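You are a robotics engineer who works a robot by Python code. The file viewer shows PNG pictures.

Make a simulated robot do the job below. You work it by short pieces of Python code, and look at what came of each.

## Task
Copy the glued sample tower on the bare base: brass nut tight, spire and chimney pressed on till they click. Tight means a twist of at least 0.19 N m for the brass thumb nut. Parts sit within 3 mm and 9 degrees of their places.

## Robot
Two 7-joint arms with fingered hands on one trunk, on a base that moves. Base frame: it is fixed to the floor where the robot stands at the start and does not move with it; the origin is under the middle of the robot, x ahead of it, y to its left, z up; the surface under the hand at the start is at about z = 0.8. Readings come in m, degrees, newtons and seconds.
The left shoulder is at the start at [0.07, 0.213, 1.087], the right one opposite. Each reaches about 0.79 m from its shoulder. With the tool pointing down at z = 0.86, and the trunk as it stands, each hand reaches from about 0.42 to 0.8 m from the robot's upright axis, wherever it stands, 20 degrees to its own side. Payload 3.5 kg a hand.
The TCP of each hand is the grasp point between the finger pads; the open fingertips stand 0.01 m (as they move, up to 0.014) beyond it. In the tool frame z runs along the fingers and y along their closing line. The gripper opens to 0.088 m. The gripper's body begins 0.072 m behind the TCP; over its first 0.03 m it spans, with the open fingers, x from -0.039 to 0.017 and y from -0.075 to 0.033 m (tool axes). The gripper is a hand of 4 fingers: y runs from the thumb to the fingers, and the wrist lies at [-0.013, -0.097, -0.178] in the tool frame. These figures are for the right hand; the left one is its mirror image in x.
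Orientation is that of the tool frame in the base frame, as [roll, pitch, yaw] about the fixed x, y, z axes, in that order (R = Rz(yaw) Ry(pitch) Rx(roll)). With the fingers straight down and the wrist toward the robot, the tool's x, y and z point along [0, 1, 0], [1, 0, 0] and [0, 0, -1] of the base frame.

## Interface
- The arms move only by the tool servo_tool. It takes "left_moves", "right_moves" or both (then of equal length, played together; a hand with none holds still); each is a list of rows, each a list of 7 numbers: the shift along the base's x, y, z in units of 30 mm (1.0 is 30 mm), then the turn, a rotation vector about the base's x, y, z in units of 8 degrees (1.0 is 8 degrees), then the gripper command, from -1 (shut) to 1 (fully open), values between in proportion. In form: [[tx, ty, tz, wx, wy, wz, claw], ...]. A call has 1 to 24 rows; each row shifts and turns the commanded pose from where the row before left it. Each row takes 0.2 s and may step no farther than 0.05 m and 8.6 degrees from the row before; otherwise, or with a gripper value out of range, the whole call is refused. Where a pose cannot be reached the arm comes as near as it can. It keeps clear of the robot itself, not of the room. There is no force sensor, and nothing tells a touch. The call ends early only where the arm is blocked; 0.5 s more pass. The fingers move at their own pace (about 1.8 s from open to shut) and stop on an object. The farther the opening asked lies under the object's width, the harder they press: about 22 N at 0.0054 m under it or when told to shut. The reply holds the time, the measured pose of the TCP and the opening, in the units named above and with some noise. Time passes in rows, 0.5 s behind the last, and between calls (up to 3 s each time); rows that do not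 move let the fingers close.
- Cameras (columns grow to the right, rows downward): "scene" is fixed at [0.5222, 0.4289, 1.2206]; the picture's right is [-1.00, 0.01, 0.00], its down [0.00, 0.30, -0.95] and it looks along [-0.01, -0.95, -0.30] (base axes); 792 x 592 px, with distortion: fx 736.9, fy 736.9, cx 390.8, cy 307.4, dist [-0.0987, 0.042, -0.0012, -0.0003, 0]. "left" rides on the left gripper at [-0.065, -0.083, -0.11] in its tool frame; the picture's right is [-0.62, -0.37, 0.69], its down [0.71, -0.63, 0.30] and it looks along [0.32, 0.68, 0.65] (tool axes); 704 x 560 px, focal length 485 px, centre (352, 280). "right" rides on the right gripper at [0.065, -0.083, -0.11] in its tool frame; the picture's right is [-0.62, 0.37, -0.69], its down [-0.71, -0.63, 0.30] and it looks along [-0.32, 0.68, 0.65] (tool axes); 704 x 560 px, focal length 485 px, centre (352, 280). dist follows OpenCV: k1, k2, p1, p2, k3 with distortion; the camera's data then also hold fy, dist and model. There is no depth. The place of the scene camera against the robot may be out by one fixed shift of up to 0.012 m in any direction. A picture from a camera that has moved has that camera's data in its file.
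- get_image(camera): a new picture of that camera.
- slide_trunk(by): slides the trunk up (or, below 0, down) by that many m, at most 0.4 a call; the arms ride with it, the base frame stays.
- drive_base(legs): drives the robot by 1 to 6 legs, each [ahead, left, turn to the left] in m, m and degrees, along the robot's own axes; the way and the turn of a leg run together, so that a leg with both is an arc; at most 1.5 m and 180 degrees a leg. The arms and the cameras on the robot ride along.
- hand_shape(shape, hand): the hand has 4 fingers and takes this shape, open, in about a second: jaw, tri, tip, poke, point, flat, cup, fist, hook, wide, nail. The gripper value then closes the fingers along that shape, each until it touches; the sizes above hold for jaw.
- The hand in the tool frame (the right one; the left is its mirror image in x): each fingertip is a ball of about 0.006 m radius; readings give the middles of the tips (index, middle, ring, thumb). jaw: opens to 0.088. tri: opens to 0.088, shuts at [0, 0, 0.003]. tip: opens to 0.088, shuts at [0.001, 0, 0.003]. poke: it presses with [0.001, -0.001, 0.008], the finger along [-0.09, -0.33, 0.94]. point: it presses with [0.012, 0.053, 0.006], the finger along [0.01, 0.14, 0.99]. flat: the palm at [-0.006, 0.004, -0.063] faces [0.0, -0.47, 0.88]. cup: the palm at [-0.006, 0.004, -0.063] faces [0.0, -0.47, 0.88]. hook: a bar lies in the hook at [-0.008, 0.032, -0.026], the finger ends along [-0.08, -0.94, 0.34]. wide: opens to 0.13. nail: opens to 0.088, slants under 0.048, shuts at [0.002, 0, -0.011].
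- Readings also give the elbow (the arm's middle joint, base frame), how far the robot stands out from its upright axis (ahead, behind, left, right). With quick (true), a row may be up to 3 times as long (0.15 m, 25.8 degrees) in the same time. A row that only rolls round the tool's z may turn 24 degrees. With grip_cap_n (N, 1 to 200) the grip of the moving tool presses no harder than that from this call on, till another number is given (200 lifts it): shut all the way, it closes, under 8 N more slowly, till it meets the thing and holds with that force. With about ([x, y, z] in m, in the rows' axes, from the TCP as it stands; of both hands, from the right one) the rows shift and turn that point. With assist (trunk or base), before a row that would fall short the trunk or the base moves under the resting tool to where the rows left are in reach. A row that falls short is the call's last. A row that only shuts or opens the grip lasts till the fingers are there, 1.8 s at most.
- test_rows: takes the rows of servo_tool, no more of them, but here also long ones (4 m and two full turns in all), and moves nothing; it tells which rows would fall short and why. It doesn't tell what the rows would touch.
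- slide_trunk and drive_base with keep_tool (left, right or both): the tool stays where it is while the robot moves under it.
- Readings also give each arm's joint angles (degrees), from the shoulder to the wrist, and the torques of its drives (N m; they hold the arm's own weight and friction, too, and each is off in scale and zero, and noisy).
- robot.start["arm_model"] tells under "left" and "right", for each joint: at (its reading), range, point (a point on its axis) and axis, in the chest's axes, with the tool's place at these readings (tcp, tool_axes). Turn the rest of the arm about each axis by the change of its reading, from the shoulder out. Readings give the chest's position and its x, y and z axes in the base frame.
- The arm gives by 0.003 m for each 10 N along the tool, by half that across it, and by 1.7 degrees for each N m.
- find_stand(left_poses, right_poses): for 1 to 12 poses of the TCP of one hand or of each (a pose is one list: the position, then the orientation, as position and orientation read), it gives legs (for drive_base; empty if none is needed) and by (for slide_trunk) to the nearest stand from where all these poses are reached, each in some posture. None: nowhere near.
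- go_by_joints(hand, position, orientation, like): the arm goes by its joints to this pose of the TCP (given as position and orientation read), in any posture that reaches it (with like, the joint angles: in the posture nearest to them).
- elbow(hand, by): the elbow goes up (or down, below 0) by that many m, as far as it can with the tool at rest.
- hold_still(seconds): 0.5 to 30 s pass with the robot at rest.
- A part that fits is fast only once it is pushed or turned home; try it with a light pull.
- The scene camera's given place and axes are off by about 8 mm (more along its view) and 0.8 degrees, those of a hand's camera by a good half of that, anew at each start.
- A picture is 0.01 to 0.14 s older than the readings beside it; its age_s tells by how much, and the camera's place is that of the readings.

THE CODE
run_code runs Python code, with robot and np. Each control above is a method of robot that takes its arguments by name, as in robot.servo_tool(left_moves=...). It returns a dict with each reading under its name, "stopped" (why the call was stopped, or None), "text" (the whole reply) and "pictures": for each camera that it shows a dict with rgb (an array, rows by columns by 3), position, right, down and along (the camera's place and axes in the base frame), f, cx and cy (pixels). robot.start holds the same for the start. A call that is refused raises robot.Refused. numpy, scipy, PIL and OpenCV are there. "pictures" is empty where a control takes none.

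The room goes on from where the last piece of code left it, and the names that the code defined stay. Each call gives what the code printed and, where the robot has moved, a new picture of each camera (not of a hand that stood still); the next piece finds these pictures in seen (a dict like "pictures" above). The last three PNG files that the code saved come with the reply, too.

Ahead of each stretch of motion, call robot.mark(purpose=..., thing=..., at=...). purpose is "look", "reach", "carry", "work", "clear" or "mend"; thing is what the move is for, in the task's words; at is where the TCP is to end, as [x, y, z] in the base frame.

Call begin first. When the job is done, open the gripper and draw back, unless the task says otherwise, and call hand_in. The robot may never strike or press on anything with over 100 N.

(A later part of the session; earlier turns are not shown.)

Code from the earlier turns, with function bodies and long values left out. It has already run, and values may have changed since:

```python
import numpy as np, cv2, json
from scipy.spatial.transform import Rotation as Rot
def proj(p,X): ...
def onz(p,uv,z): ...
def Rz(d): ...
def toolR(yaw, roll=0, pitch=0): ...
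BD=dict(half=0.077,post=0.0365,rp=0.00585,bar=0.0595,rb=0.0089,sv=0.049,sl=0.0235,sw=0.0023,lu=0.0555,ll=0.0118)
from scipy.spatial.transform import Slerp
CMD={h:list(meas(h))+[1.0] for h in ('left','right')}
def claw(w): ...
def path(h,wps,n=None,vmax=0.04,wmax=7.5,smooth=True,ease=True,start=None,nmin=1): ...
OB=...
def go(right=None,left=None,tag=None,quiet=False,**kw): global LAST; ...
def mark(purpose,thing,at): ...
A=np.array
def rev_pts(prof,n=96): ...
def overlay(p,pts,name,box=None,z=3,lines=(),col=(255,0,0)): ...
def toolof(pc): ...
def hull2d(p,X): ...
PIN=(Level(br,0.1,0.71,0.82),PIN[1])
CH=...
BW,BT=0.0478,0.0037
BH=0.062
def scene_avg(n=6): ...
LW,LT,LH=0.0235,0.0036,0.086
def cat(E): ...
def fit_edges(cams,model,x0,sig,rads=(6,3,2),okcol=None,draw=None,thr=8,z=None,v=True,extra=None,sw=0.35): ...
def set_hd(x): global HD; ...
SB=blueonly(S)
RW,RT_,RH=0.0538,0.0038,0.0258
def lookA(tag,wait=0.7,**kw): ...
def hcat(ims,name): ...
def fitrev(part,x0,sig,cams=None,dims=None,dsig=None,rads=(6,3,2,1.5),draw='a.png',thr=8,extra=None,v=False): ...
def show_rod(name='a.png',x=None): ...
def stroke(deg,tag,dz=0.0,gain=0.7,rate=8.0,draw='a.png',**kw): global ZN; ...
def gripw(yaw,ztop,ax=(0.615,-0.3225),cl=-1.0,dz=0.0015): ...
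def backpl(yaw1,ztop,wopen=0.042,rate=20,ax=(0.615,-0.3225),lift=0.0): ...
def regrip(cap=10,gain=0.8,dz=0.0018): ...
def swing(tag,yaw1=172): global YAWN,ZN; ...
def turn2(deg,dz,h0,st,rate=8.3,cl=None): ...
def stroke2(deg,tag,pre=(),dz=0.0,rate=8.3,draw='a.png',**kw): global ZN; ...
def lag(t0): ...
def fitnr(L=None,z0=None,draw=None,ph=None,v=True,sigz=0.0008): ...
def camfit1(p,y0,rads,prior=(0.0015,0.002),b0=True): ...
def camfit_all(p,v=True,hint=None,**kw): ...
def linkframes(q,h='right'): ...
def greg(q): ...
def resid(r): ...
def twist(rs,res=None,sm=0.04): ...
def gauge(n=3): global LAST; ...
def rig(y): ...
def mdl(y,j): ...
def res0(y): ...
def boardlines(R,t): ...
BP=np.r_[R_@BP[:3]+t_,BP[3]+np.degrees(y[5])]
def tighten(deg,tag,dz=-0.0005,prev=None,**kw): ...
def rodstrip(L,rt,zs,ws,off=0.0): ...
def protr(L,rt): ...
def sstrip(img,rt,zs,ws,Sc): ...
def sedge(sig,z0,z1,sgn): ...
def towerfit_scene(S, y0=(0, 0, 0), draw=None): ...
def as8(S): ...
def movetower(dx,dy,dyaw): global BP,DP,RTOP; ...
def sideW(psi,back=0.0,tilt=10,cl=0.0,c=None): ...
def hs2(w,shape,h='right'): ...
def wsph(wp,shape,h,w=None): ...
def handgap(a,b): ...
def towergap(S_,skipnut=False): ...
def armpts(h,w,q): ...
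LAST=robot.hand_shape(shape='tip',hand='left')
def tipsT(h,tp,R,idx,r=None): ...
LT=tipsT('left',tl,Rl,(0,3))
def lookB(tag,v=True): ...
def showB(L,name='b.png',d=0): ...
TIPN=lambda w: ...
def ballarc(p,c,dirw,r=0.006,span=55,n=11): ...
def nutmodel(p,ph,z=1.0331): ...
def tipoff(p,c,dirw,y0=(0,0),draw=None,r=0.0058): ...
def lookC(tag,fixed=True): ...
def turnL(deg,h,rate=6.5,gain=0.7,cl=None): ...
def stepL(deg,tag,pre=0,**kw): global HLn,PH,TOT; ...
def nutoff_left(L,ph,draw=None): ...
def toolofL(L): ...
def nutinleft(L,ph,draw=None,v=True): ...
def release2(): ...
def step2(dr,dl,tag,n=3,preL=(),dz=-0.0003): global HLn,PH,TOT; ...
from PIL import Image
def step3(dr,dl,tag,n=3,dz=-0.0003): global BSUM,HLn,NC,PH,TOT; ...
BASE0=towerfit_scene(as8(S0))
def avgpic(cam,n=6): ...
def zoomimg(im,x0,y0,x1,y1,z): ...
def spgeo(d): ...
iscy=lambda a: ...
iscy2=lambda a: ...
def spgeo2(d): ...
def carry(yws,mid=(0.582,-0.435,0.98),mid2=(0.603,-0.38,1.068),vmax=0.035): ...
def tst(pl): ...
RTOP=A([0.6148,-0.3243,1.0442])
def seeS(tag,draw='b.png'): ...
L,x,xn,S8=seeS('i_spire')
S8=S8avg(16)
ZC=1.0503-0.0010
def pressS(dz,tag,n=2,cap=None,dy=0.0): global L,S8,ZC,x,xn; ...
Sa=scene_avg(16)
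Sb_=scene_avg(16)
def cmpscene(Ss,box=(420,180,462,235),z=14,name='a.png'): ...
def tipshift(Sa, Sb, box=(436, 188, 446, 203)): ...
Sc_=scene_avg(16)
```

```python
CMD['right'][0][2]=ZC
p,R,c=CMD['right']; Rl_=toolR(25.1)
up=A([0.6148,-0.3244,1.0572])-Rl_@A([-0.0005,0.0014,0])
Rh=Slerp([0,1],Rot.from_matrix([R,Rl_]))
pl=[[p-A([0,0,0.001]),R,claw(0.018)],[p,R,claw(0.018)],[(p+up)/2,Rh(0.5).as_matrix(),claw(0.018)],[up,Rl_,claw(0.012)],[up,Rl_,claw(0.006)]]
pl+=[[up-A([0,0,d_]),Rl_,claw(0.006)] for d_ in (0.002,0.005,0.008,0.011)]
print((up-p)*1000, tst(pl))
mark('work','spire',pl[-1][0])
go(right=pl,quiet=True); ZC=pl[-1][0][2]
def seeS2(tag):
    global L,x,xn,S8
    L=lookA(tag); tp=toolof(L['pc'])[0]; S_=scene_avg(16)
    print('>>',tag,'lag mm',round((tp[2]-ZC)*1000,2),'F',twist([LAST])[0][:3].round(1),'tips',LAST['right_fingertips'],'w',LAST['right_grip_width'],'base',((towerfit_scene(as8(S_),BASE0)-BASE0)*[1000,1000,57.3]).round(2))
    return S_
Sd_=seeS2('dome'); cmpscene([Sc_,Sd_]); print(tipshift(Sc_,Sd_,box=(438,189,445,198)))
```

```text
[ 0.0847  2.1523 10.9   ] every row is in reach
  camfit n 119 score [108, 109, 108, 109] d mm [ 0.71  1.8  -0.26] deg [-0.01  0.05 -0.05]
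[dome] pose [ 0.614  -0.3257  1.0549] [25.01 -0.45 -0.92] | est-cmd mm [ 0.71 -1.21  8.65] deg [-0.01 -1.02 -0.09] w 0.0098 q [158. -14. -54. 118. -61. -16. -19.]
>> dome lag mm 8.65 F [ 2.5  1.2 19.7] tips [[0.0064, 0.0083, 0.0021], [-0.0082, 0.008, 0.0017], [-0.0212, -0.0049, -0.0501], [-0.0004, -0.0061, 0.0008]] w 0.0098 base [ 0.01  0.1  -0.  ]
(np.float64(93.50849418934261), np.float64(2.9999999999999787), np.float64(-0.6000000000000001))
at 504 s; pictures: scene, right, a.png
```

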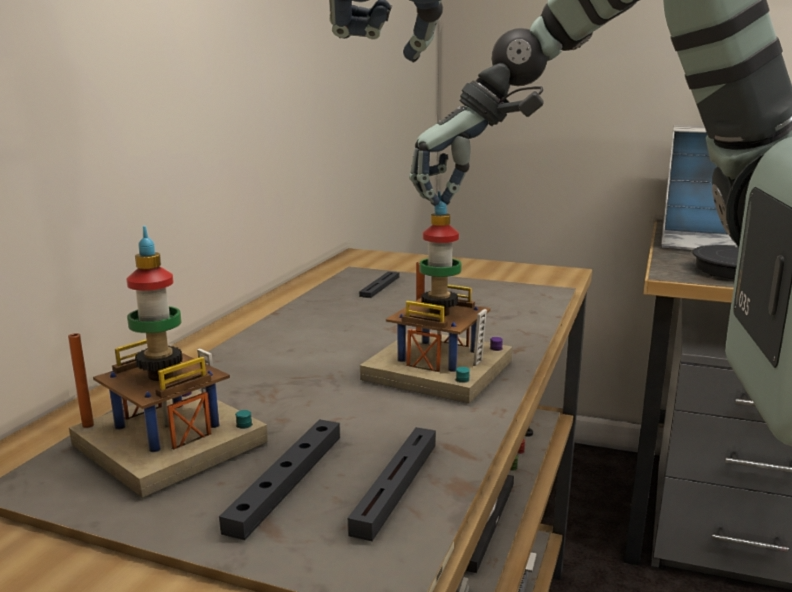

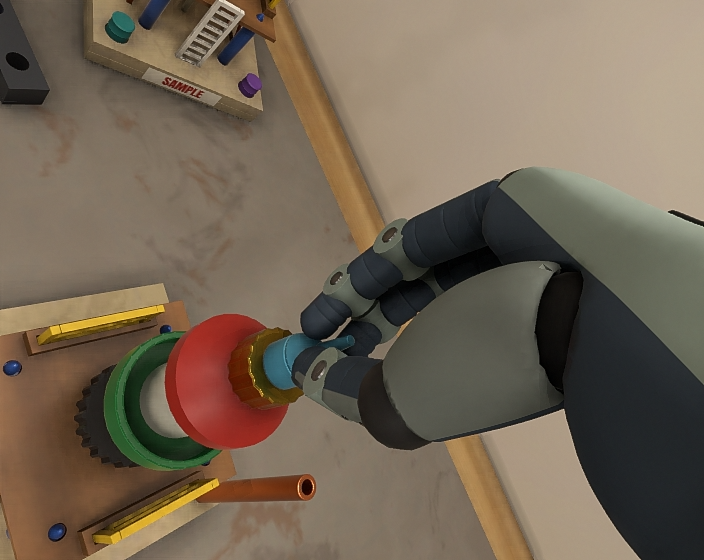

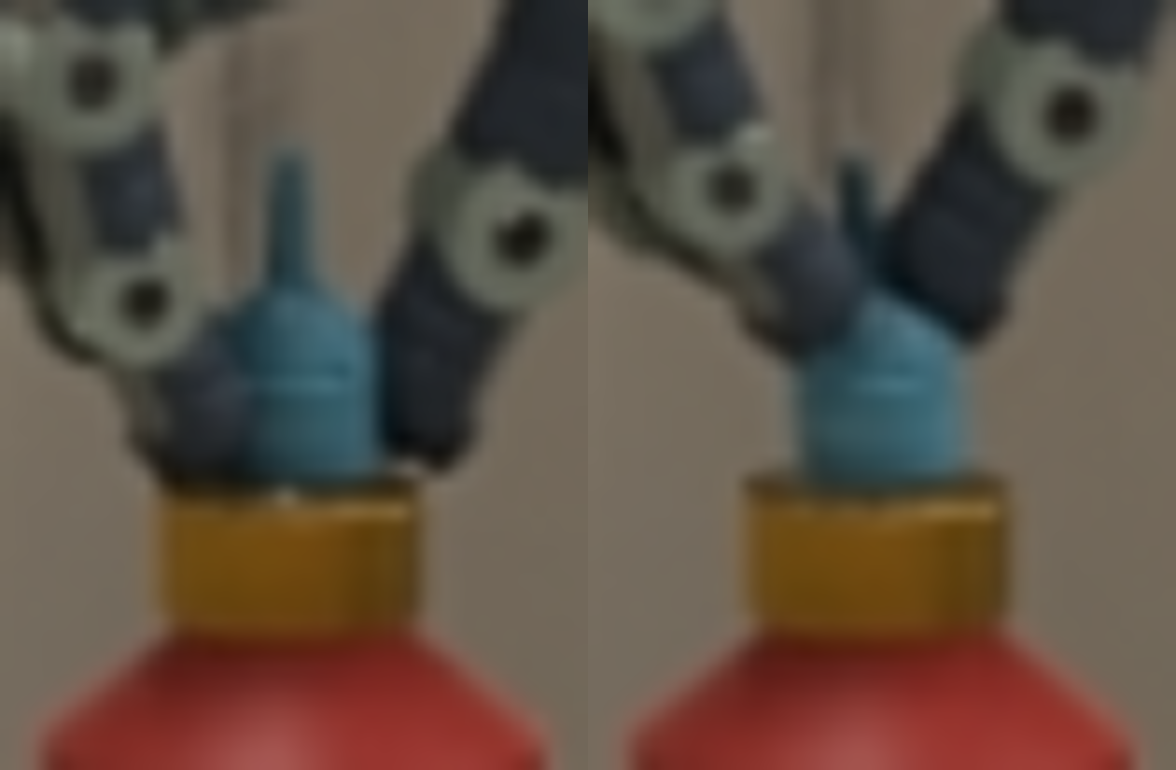

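```python
CMD['right']=[pl[-1][0].copy(),Rl_,claw(0.006)]
p=CMD['right'][0]; end=A([0.615,-0.44,1.10])
po=[[p+A([0,0,0.006]),Rl_,claw(0.006)],[p+A([0,0,0.013]),Rl_,claw(0.016)],[p+A([0,0,0.022]),Rl_,claw(0.026)],[p+A([0,-0.002,0.036]),Rl_,claw(0.036)]]
po+=path('right',[[p+A([0,-0.03,0.047]),Rl_,claw(0.05)],[end,Rl_,claw(0.08)]],start=po[-1],vmax=0.03)
SPS=A([[0.6148,-0.3244,z_,r_] for z_,r_ in [(1.0436,0.008),(1.053,0.0025),(1.057,0.002),(1.062,0.002)]])
for w_ in po: print(w_[0].round(3),handgap(wsph(w_,'tri','right'),SPS)[0],end=' | ')
t_=tst(po); print(t_)
if t_.startswith('every'):
    mark('clear','spire',end)
    go(right=po)
    L=lookA('fin')
    Se_=scene_avg(16); cmpscene([Sc_,Sd_,Se_])
```

```text
[ 0.613 -0.325  1.052] -2.7 | [ 0.613 -0.325  1.059] 4.8 | [ 0.613 -0.325  1.068] 10.8 | [ 0.613 -0.327  1.082] 20.1 | [ 0.613 -0.34   1.087] 22.2 | [ 0.614 -0.368  1.093] 36.8 | [ 0.614 -0.397  1.097] 58.4 | [ 0.615 -0.426  1.099] 82.9 | [ 0.615 -0.44   1.1  ] 95.7 | every row is in reach
t506.5 right at [ 0.6141 -0.4403  1.0994] ypr [25.1  0.1 -0.2] err mm [-0.9 -0.3 -0.6] deg [ 0.18 -0.14 -0.  ] w 0.0804 
  q [161.2, 4.3, -62.9, 99.3, -65.6, -31.6, -21.2] tq [8.17, -6.4, -1.49, -4.37, -0.33, 0.38, 0.01] elb [ 0.342 -0.329  1.36 ] chest [ 0.1252 -0.1005  1.0862]
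  camfit n 84 score [66, 66, 64, 65, 65, 65] d mm [ 1.3   1.02 -0.77] deg [-0.   -0.01 -0.11]
[fin] pose [ 0.6139 -0.4407  1.1005] [25.08  0.1  -0.26] | est-cmd mm [-1.11 -0.71  0.54] deg [ 0.2  -0.19 -0.02] w 0.0804 q [161.   4. -63.  99. -66. -32. -21.]
at 507 s; pictures: scene, right, a.png
```

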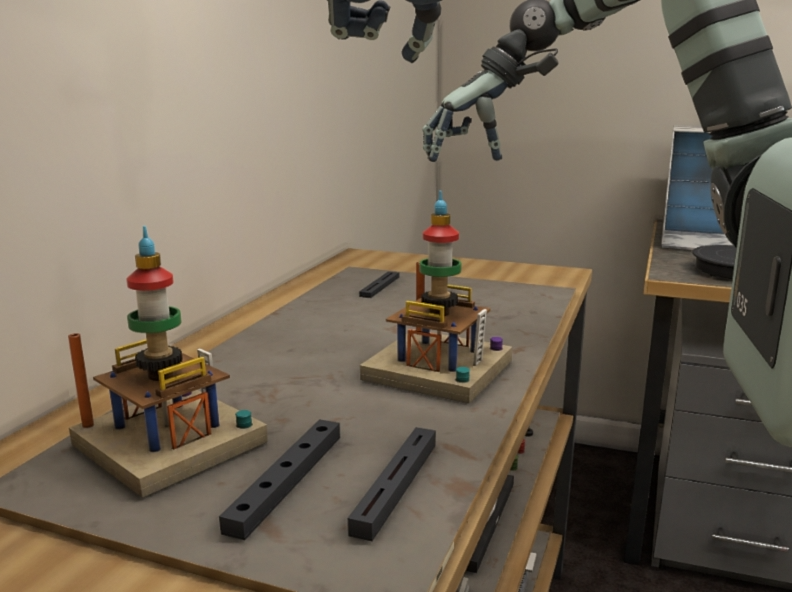

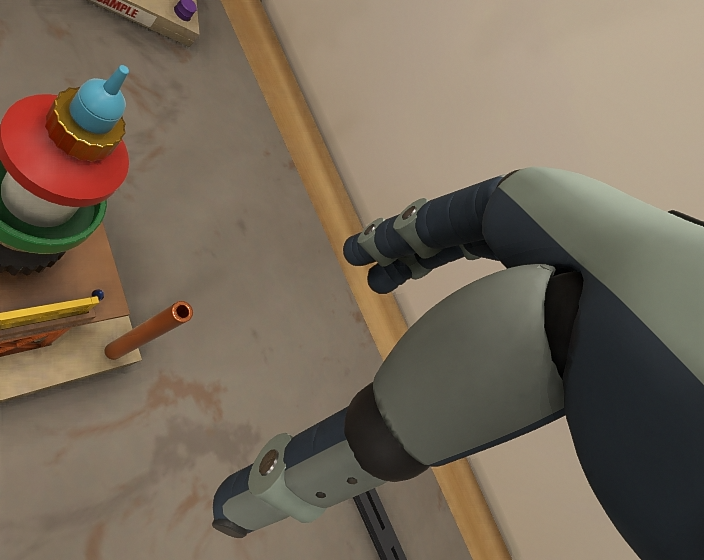

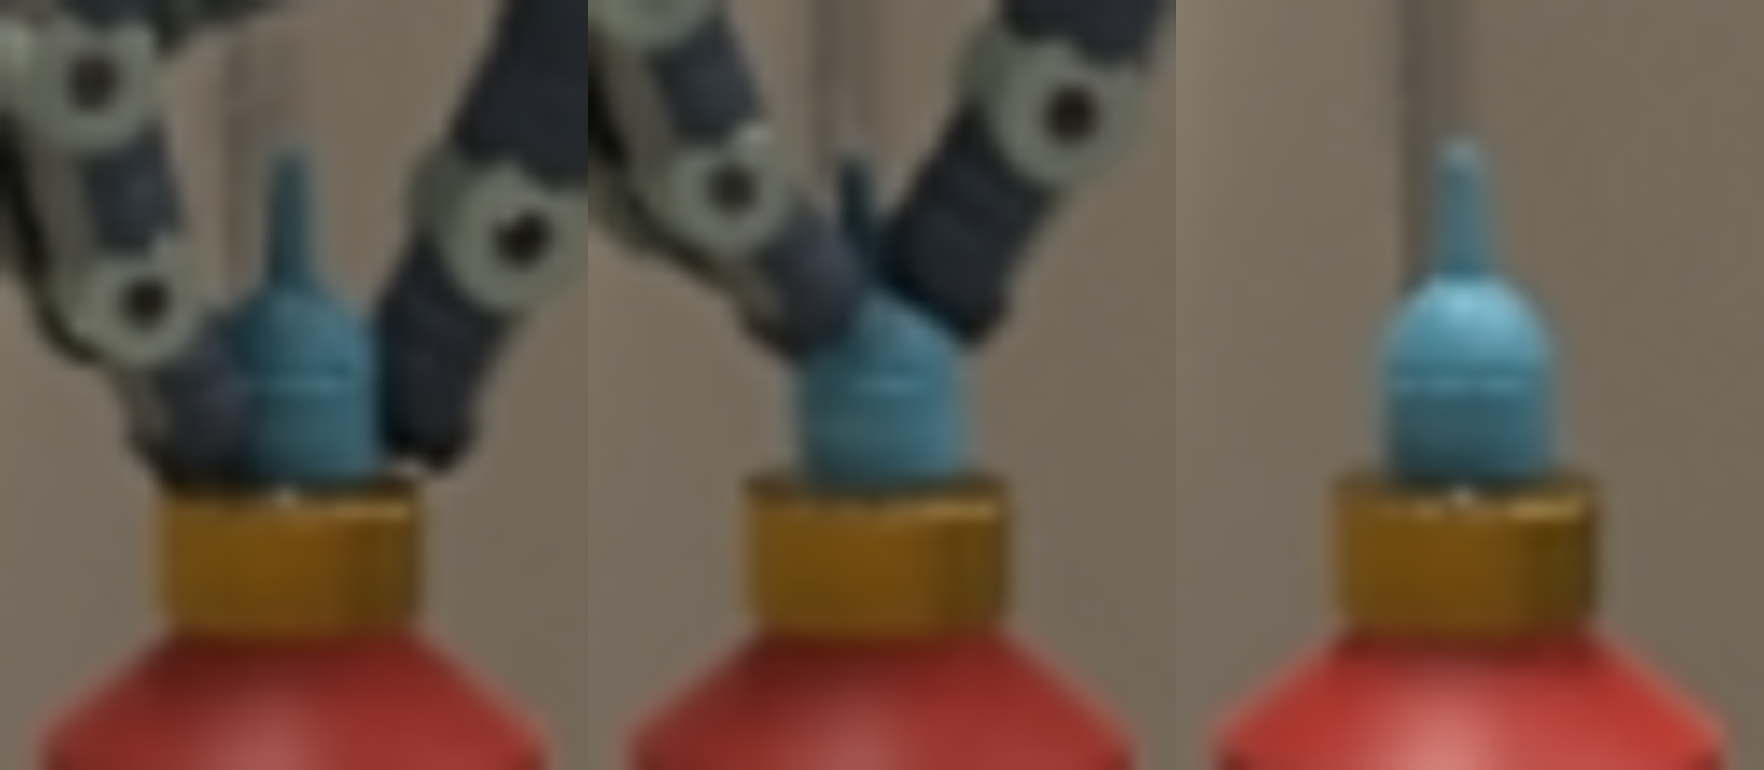

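```python
S8=as8(Se_)
a=zoomimg(S8['rgb'],60,215,280,505,4); b=zoomimg(S8['rgb'],350,180,525,410,5)
H=max(a.shape[0],b.shape[0]); padd=lambda im:np.vstack([im,np.zeros((H-im.shape[0],im.shape[1],3),np.uint8)])
Image.fromarray(np.hstack([padd(a),padd(b)])).save('a.png')
pr_=avgpic('right',6); L['pc']['rgb']=pr_['rgb']
Image.fromarray(zoomimg(pr_['rgb'],0,50,230,410,3)).save('b.png')
pl_=avgpic('left',6); Image.fromarray(zoomimg(pl_['rgb'],315,320,500,560,4)).save('c.png')
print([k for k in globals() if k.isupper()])
```

```text
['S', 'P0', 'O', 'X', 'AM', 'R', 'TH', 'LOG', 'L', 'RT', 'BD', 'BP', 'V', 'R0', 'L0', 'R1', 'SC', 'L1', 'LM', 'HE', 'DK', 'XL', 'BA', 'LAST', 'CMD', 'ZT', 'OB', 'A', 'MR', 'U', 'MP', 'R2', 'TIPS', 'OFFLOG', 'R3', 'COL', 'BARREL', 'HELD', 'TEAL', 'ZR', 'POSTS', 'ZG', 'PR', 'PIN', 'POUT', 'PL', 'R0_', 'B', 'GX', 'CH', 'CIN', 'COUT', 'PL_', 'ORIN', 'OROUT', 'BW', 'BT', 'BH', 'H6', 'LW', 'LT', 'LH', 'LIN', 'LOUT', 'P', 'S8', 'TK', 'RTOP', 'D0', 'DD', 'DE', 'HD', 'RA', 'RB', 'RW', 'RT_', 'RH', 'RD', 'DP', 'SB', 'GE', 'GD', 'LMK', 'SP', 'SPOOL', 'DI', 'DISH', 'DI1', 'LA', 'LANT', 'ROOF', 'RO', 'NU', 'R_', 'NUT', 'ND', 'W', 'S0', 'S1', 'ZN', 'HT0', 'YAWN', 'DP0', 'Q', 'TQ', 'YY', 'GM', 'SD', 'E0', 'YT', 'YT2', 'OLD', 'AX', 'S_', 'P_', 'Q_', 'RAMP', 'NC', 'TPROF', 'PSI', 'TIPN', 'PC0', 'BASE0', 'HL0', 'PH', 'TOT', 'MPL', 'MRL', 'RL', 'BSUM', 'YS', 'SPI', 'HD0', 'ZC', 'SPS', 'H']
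at 507 s; pictures: a.png, b.png, c.png
```

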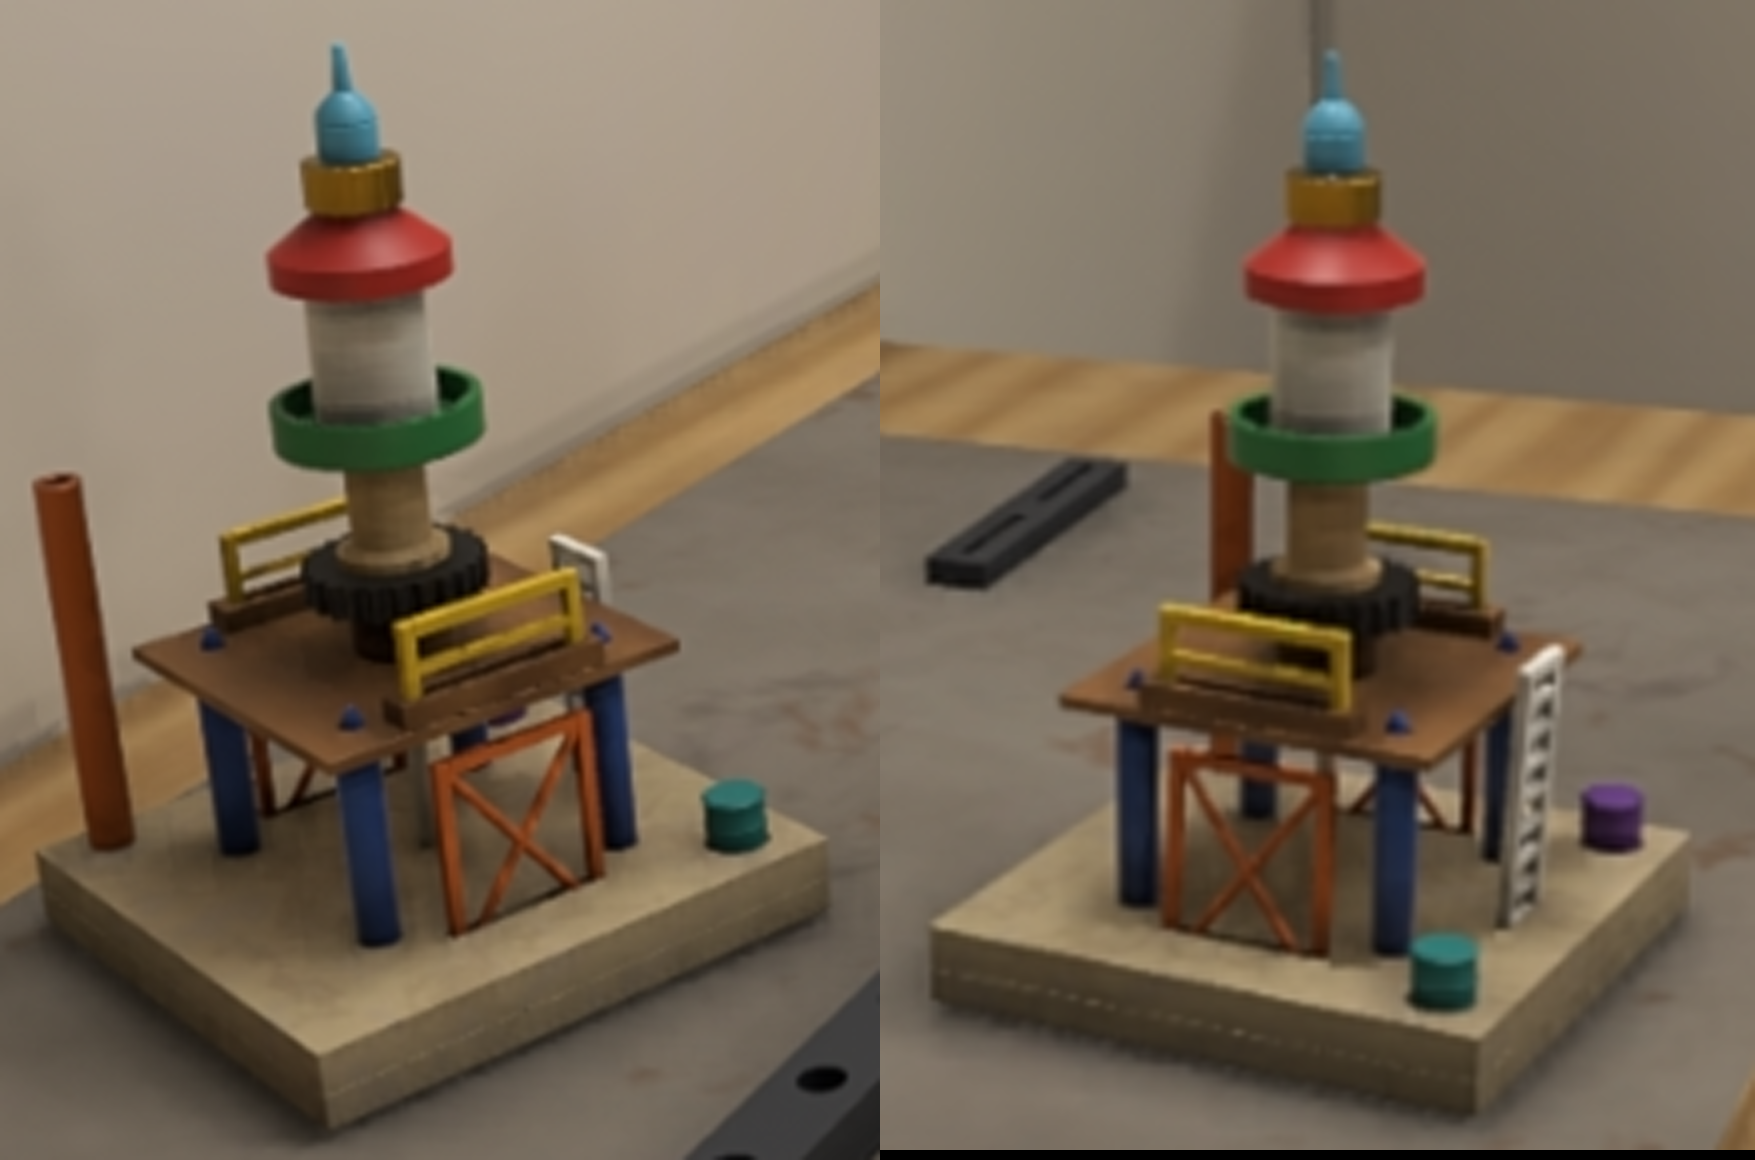

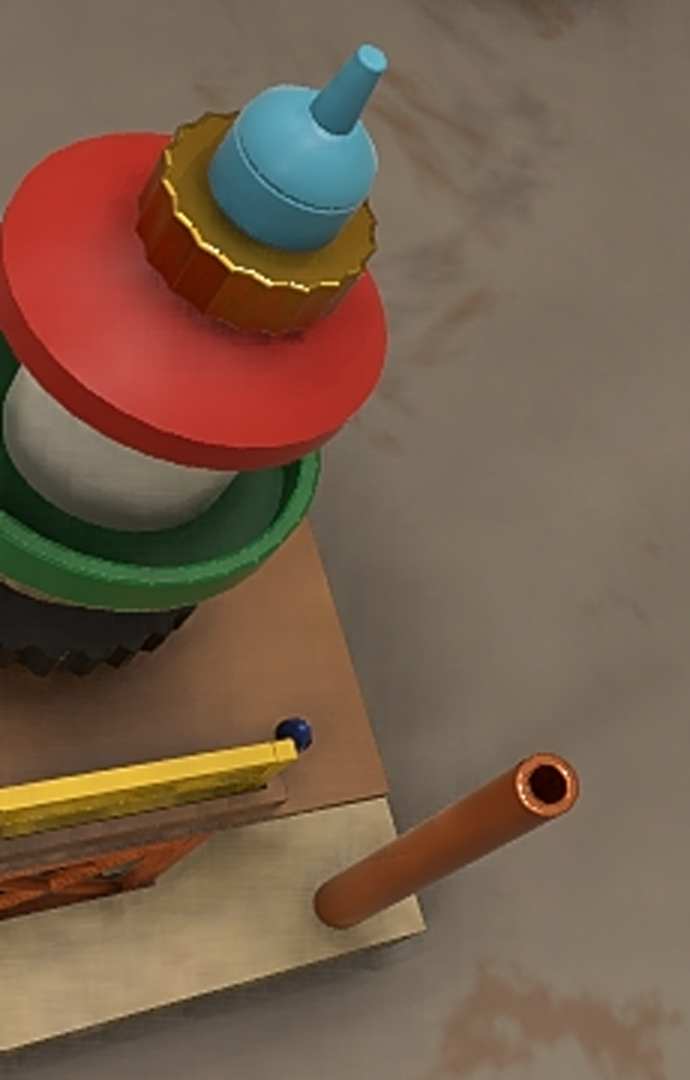

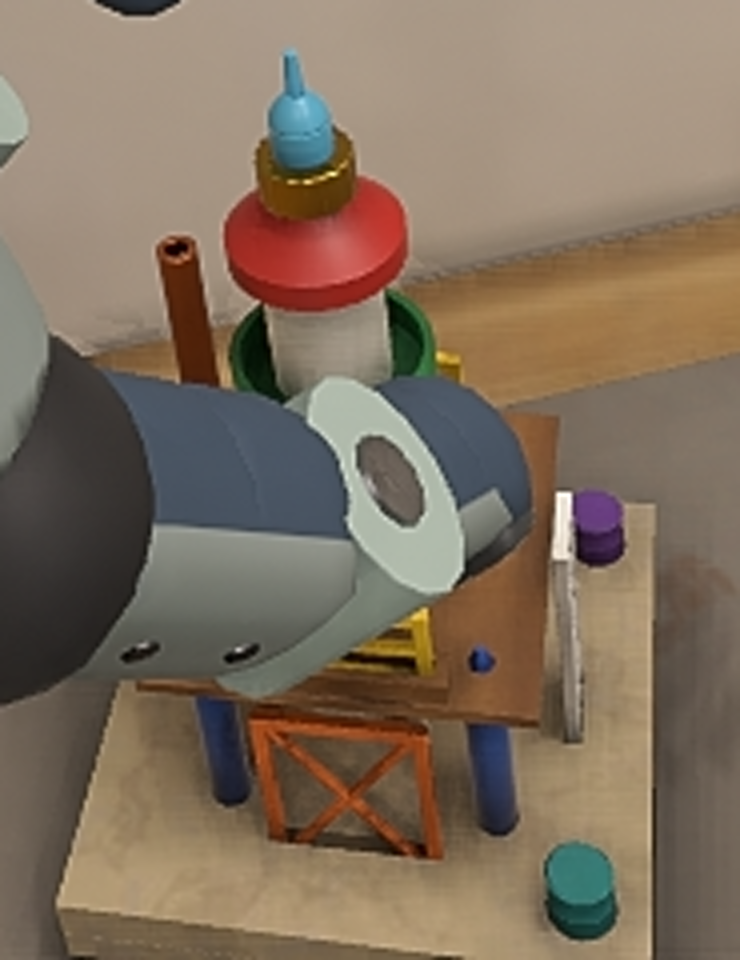

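```python
print('SB',SB if np.size(SB)<10 else np.shape(SB),'BD',BD,'CH',CH if np.size(CH)<12 else '', 'PIN',PIN)
def loc(p): return Rz(-BP[3])@(A(p,float)-BP[:3])
for k in ['teal','purple','chimney','pin','postA','postB','postC','postD','rod','hub']:
    print(k,(loc([OB[k][0],OB[k][1],OB[k][3]])*1000).round(1),OB[k][2])
for pre in ['brR','brL','lad','railR','railL']:
    ks=[k for k in OB if k.startswith(pre+'_')]; print(pre,[(loc([OB[k][0],OB[k][1],OB[k][3]])*1000).round(1) for k in (ks[0],ks[-1])])
h_=0.0801
def segm(a,b,n): 
    t=np.linspace(0.06,0.94,n)[:,None]; a=A(a,float); b=A(b,float); return a*(1-t)+b*t,np.tile((b-a)/np.linalg.norm(b-a),(n,1))
Es=[segm([h_,h_,0],[-h_,h_,0],24),segm([h_,-h_,0],[h_,h_,0],24),segm([-h_,h_,0],[-h_,0.03,0],8),segm([h_,h_,0],[h_,h_,-0.024],5),segm([h_,-h_,0],[h_,-h_,-0.024],5),segm([-h_,h_,0],[-h_,h_,-0.024],5),segm([h_,-h_,0],[0.04,-h_,0],6)]
Ps_,Ts_=cat(Es)
# corners of the sample board as picked in the picture
cs=[onz(S8,A([60+321/4,215+1054/4]),0.8341),onz(S8,A([60+829/4,215+837/4]),0.8341),onz(S8,A([60+38/4,215+850/4]),0.8341)]
print(np.round(cs,4)); c0=(cs[1]+cs[2])/2; ya=np.arctan2(*(cs[0]-cs[1])[1::-1]); print(c0,np.degrees(ya),np.linalg.norm(cs[0]-cs[1]),np.linalg.norm(cs[0]-cs[2]))
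mdS=lambda y,j:(Ps_@Rz(np.degrees(y[3])).T+y[:3],Ts_@Rz(np.degrees(y[3])).T)
ys=fit_edges([S8],mdS,[c0[0],c0[1],0.8341,ya],[.003,.003,.001,.05],rads=(2,2,1.5),thr=4,draw='a.png',z=5)
```

```text
SB {'position': array([0.3348, 0.5897, 1.2183]), 'right': array([-0.9344, -0.3561, -0.0065]), 'down': array([-0.1054,  0.294 , -0.95  ]), 'along': array([ 0.3403, -0.887 , -0.3123]), 'f': 736.9, 'cx': 390.8, 'cy': 307.4, 'fy': 736.9, 'dist': array([-0.0987,  0.042 , -0.0012, -0.0003,  0.    ]), 'model': 'radial', 'age_s': 0.017, 'rgb': array([[[226, 226, 226],
        [226, 226, 226],
        [226, 226, 226],
        ...,
        [222, 222, 222],
        [223, 223, 223],
        [223, 223, 223]],

       [[226, 226, 226],
        [227, 227, 227],
        [227, 227, 227],
        ...,
        [223, 223, 223],
        [223, 223, 223],
        [223, 223, 223]],

       [[226, 226, 226],
        [227, 227, 227],
        [226, 226, 226],
        ...,
        [223, 223, 223],
        [224, 224, 224],
        [223, 223, 223]],

       ...,

       [[112, 112, 112],
        [111, 111, 111],
        [110, 110, 110],
        ...,
        [ 11,  11,  11],
        [ 12,  12,  12],
        [ 15,  15,  15]],

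       [[111, 111, 111],
        [109, 109, 109],
        [109, 109, 109],
        ...,
        [  4,   4,   4],
        [  4,   4,   4],
        [  4,   4,   4]],

       [[109, 109, 109],
        [109, 109, 109],
        [110, 110, 110],
        ...,
        [  6,   6,   6],
        [  4,   4,   4],
        [  3,   3,   3]]], shape=(592, 792, 3), dtype=uint8)} BD {'half': np.float64(0.08010279720935165), 'post': np.float64(0.03803101732842781), 'rp': np.float64(0.006213374575104398), 'bar': np.float64(0.06205820225742826), 'rb': np.float64(0.009351133164298623), 'sv': np.float64(0.0510480428797947), 'sl': np.float64(0.02446527336212113), 'sw': np.float64(0.0023352312345451456), 'lu': np.float64(0.05805129655421273), 'll': np.float64(0.012355990005226006)} CH [ 0.6748 -0.0764  0.9239  0.0063] PIN (<Level object at 0x7fdb51a4b230>, <function <lambda> at 0x7fdb5125f1a0>)
teal [-61.8  61.6  14. ] 0.009
purple [-61.7 -62.4  14. ] 0.009
chimney [ 62. -68. 110.] 0.0064
pin [ 62.7 -68.2   9.2] 0.004
postA [-38.  38.  67.] 0.0058
postB [38. 38. 67.] 0.0058
postC [ 38.3 -38.3  66.5] 0.0058
postD [-38. -38.  67.] 0.0058
rod [  0.3  -0.3 210.9] 0.003
hub [ 0.  0. 78.] 0.0135
brR [array([ 22., -51.,  50.]), array([-22., -51.,  50.])]
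brL [array([22., 51., 50.]), array([-22.,  51.,  50.])]
lad [array([-58., -10.,  75.]), array([-58.,  10.,  75.])]
railR [array([ 24.9, -47.4,  88.1]), array([-25.1, -47.4,  88.1])]
railL [array([24.2, 46.6, 88.1]), array([-25.8,  46.6,  88.1])]
[[ 0.7937  0.0905  0.8341]
 [ 0.7342 -0.0581  0.8341]
 [ 0.9415  0.0314  0.8341]]
[ 0.8378 -0.0133  0.8341] 68.17472638064706 0.15999425475944684 0.15921827018662807
fit [ 0.8391 -0.0134  0.8335  1.1907] 
 sd*1e3 [0.5  0.54 0.41 1.17] n [77] rms 0.12
at 507 s; pictures: a.png
```

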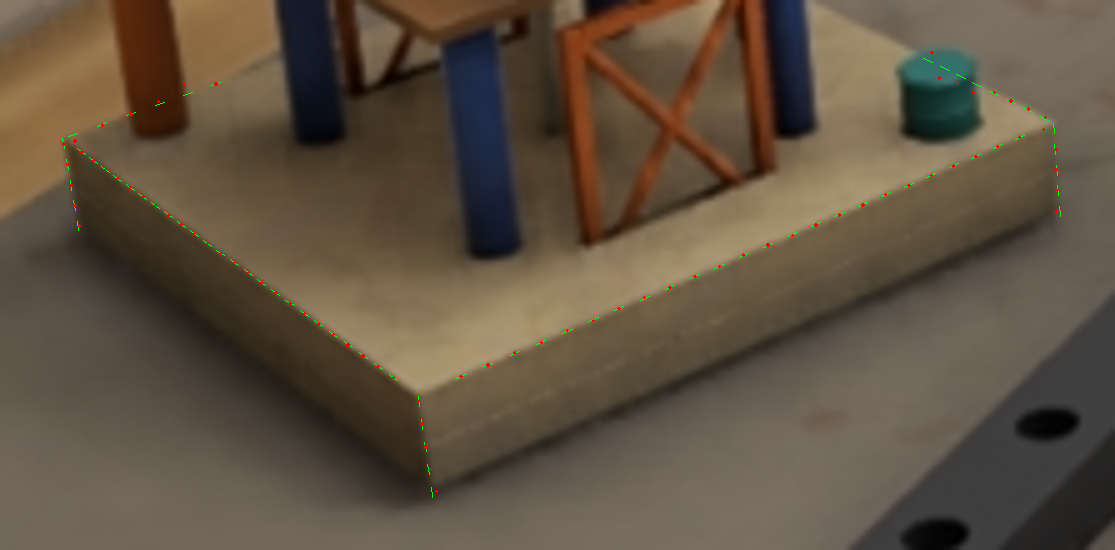

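```python
yc=towerfit_scene(S8,BASE0); cC=BP[:3]+A([yc[0],yc[1],0]); 
Ec=cat([segm([h_,h_,0],[-h_,h_,0],24),segm([-h_,h_,0],[-h_,-h_,0],20),segm([h_,h_,0],[h_,0,0],10),segm([h_,h_,0],[h_,h_,-0.024],5),segm([-h_,-h_,0],[-h_,-h_,-0.024],5),segm([-h_,h_,0],[-h_,h_,-0.024],5)])
mdC=lambda y,j:(Ec[0]@Rz(np.degrees(y[3])).T+y[:3],Ec[1]@Rz(np.degrees(y[3])).T)
yc=fit_edges([S8],mdC,[BP[0],BP[1],0.8335,np.radians(BP[3])],[.003,.0002,.001,.05],rads=(2,2,1.5),thr=4,v=True)
def wires(S,y):
    R_=Rz(np.degrees(y[3])); W_=lambda P_:A(P_,float)@R_.T+y[:3]; ln=[]
    def rev(c,prof):
        hh=hull2d(S,W_(rev_pts(prof)+A([c[0],c[1],0]))); ln.append(np.vstack([hh,hh[:1]]))
    rev((0.062,-0.068),[(0.006,0),(0.006,0.110)])
    for c in [(-0.062,0.062),(-0.062,-0.062)]: rev(c,[(0.0085,0),(0.0085,0.014)])
    for sx in (1,-1):
        for sy in (1,-1): rev((0.038*sx,0.038*sy),[(0.0055,0),(0.0055,0.058)])
    for sy in (1,-1):
        ln.append(proj(S,W_([[0.023,0.051*sy,0],[0.023,0.051*sy,0.05],[-0.023,0.051*sy,0.05],[-0.023,0.051*sy,0]])))
        ln.append(proj(S,W_([[0.026,0.047*sy,0.068],[0.026,0.047*sy,0.088],[-0.026,0.047*sy,0.088],[-0.026,0.047*sy,0.068]])))
    ln.append(proj(S,W_([[-0.058,0.011,0],[-0.058,0.011,0.075],[-0.058,-0.011,0.075],[-0.058,-0.011,0]])))
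    z0=0.8341
    for prof in ([(0.025,0.912),(0.025,0.922)],[(0.0275,0.956),(0.0275,0.968)],[(0.016,0.972),(0.016,1.001)],[(0.024,1.001),(0.024,1.009),(0.009,1.021)],[(0.0127,1.021),(0.0127,1.0332)],[(0.008,1.0336),(0.008,1.0436),(0.0065,1.048),(0.0025,1.0518)],[(0.0025,1.0518),(0.0016,1.0636)]):
        rev((0,0),[(r,z-z0) for r,z in prof])
    return ln
hcat([overlay(S8,[],None,A([60,215,280,505]),4,lines=wires(S8,ys)),overlay(S8,[],None,A([350,180,525,410]),5,lines=wires(S8,yc))],'a.png')
isor=lambda a:(a[:,0].astype(float)>a[:,1]*1.7)&(a[:,0].astype(float)>a[:,2]*2.2)
CHM=dict(geo=lambda d:([[(d[0],0),(d[0],-0.10)]],[]),d=[0.006],col=(lambda a,b:isor(a)^isor(b),lambda a,b:isor(a)^isor(b)))
ps=Rz(np.degrees(ys[3]))@A([0.062,-0.068,0.110])+ys[:3]
x_s=fitrev(CHM,np.r_[ps,0,0,0],[.001,.0002,.003,1e-4,1e-4],cams=[S8],rads=(2,2,1.5),thr=4,draw=None); print('sample chimney top over board',(x_s[2]-ys[2])*1000)
pc_=Rz(np.degrees(yc[3]))@A([0.062,-0.068,0.110])+yc[:3]
x_c=fitrev(CHM,np.r_[pc_,0,0,0],[.001,.001,.003,0.01,0.01],cams=[L['pc'],S8],rads=(3,2,1.5),thr=4,draw='b.png'); print('copy chimney top over board',(x_c[2]-0.8341)*1000, (Rz(-BP[3])@(x_c[:3]-BP[:3])*1000).round(1))
```

```text
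fit [ 0.6147 -0.3248  0.8333 -0.1309] 
 sd*1e3 [0.13 0.2  0.13 1.66] n [69] rms 0.16
part [0.9251 0.0191 0.9434] tilt [-0. -0.] TCP-part mm (along,left,up) [-476.79 -284.5   157.16] off rod [ 310.33  343.37 -100.82] 
sample chimney top over board 109.84363743756387
part [ 0.6676 -0.3998  0.9402] tilt [0.15 0.55] TCP-part mm (along,left,up) [-66.01 -14.32 160.37] off rod [  52.81  -75.46 -104.04] 
copy chimney top over board 106.06344996449147 [ 62.3 -67.5 106. ]
at 507 s; pictures: a.png, b.png
```

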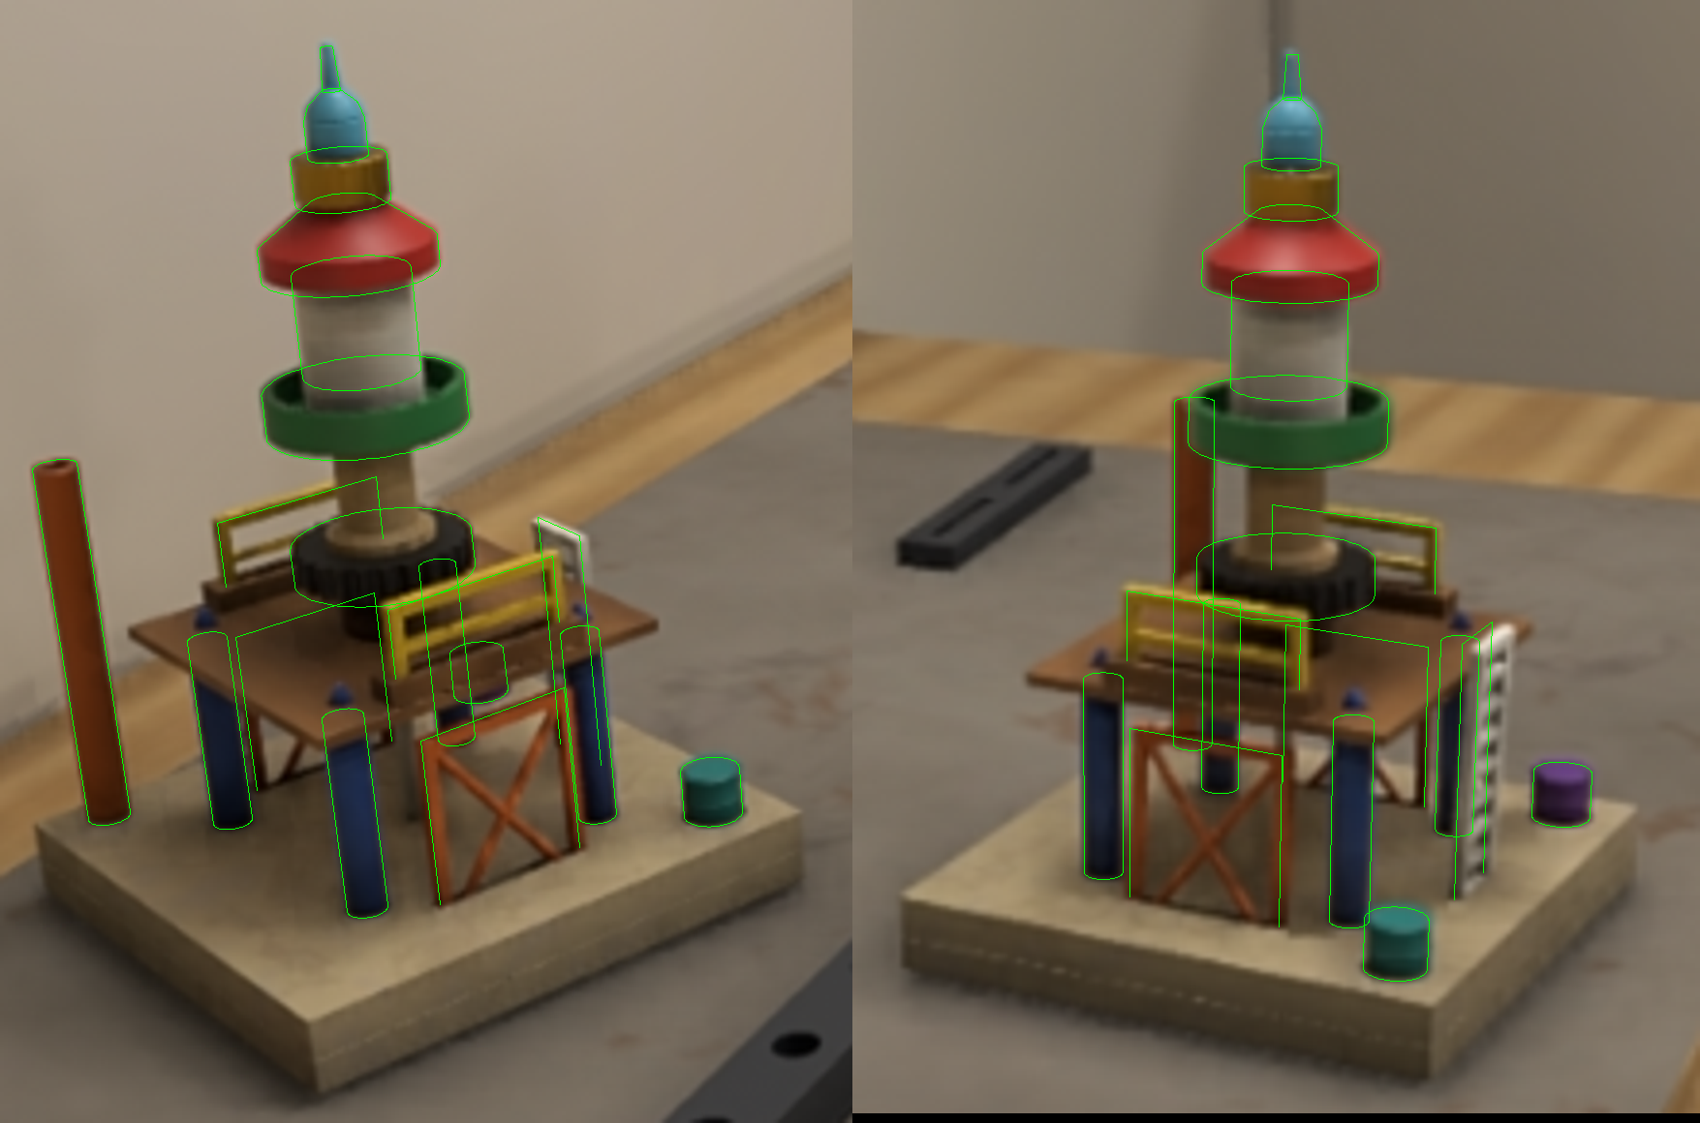

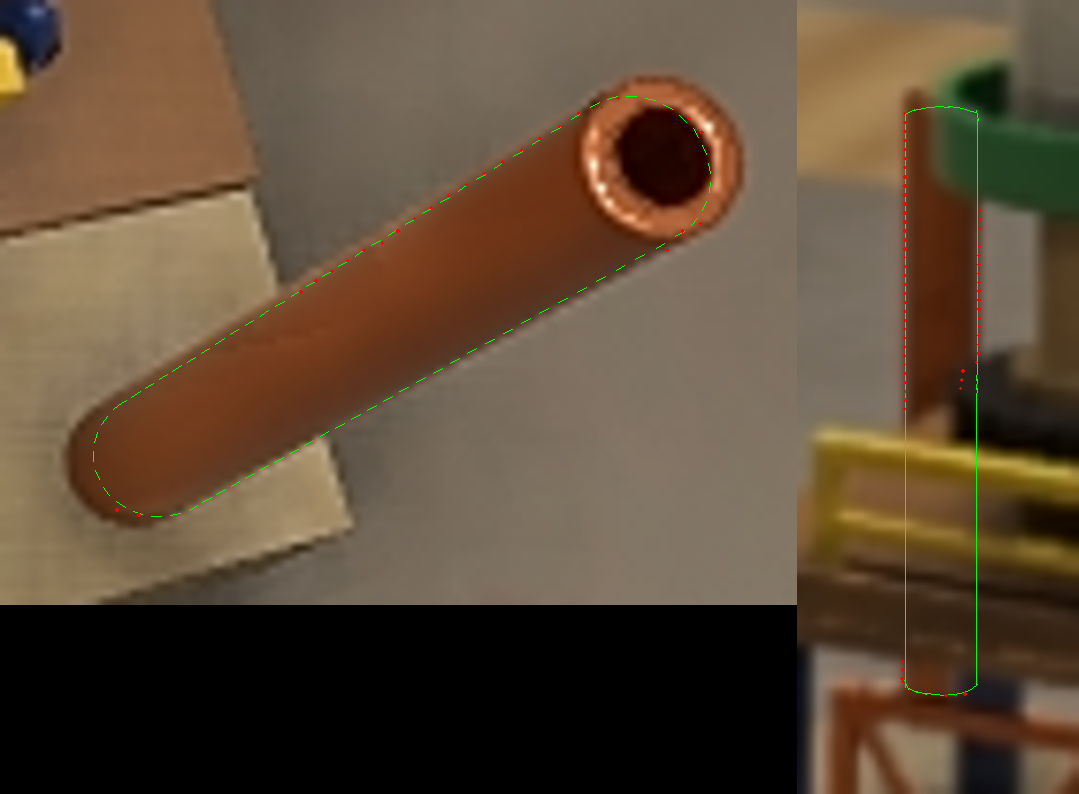

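```python
CHM=dict(geo=lambda d:([[(d[0],0),(d[0],-0.110)]],[]),d=[0.0062],col=(lambda a,b:(a[:,0]>a[:,2]*1.7)^(b[:,0]>b[:,2]*1.7),lambda a,b:isor(a)^isor(b)))
pc_=A([0.6676,-0.3998,0.9441])
x_c=fitrev(CHM,np.r_[pc_,0,0,0],[.001,.001,.003,0.01,0.01],cams=[L['pc'],S8],rads=(2,1.5),thr=4,draw='b.png'); print('copy chimney top over board',(x_c[2]-0.8341)*1000, (Rz(-BP[3])@(x_c[:3]-BP[:3])*1000).round(1))
print(LW,LT,LH,BW,BT,BH,RW,RT_,RH)
def boxw(S,y,c,hx,hy,z0,z1):
    R_=Rz(np.degrees(y[3])); P_=A([[c[0]+a*hx,c[1]+b*hy,z] for a in (1,-1) for b in (1,-1) for z in (z0,z1)])@R_.T+y[:3]; hh=hull2d(S,P_); return np.vstack([hh,hh[:1]])
def ws(S,y): return [boxw(S,y,(-0.058,0),LT/2 if LT>0.0025 else LT,LW/2 if LW>0.015 else LW,0,0.075),boxw(S,y,(0,0.051),BW/2 if BW>0.03 else BW,BT/2 if BT>0.0025 else BT,0,0.05)]
hcat([overlay(S8,[],None,A([400,295,505,385]),9,lines=ws(S8,yc)),overlay(S8,[],None,A([160,340,230,455]),7,lines=ws(S8,ys))],'a.png')
```

```text
part [ 0.6676 -0.4002  0.944 ] tilt [ 0.13 -0.08] TCP-part mm (along,left,up) [-65.78 -13.9  156.51] off rod [  52.77  -75.94 -100.18] 
copy chimney top over board 109.92273647626227 [ 62.3 -68.  109.9]
0.0235 [array([ 0.6243, -0.2733,  1.0338]), array([ 0.5662, -0.2984,  1.0338])] 0.086 0.0478 0.0037 0.062 0.0538 0.0038 0.0258
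Traceback (most recent call last):
  File "code326", line 8, in <module>
    hcat([overlay(S8,[],None,A([400,295,505,385]),9,lines=ws(S8,yc)),overlay(S8,[],None,A([160,340,230,455]),7,lines=ws(S8,ys))],'a.png')
                                                          ~~^^^^^^^
  File "code326", line 7, in ws
    def ws(S,y): return [boxw(S,y,(-0.058,0),LT/2 if LT>0.0025 else LT,LW/2 if LW>0.015 else LW,0,0.075),boxw(S,y,(0,0.051),BW/2 if BW>0.03 else BW,BT/2 if BT>0.0025 else BT,0,0.05)]
                                                     ^^^^^^^^^
TypeError: '>' not supported between instances of 'list' and 'float'
at 507 s; pictures: b.png
```

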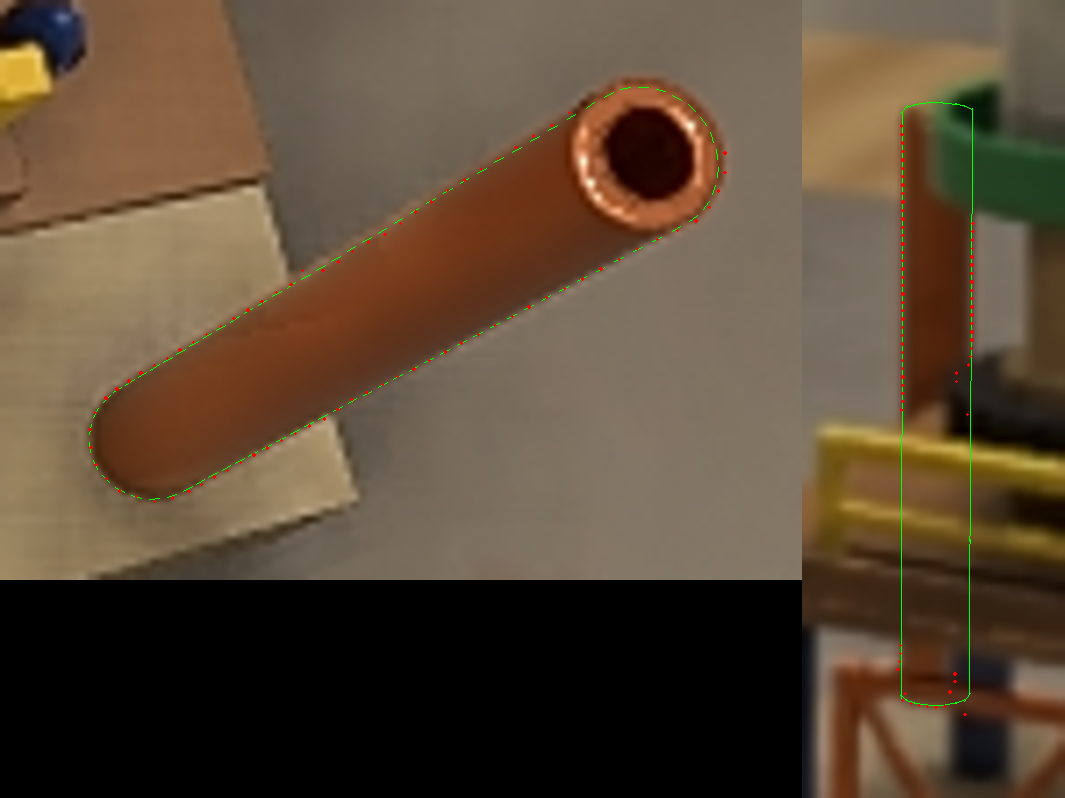

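```python
def boxw(S,y,c,hx,hy,z0,z1,lean=(0,0),sh=(0,0,0)):
    R_=Rz(np.degrees(y[3])); P_=A([[c[0]+a*hx+sh[0]+lean[0]*z,c[1]+b*hy+sh[1]+lean[1]*z,z+sh[2]] for a in (1,-1) for b in (1,-1) for z in (z0,z1)])@R_.T+y[:3]; hh=hull2d(S,P_); return np.vstack([hh,hh[:1]])
def ws(S,y): return [boxw(S,y,(-0.058,0),0.00185,0.01175,0,0.075),boxw(S,y,(0,0.051),0.0239,0.00185,0,0.05),boxw(S,y,(0,0.047),0.0269,0.0019,0.07,0.088),boxw(S,y,(0,-0.047),0.0269,0.0019,0.07,0.088)]
hcat([overlay(S8,[],None,A([398,280,503,385]),9,lines=ws(S8,yc)),overlay(S8,[],None,A([110,335,230,455]),8,lines=ws(S8,ys))],'a.png')
```

```text
at 507 s; pictures: a.png
```

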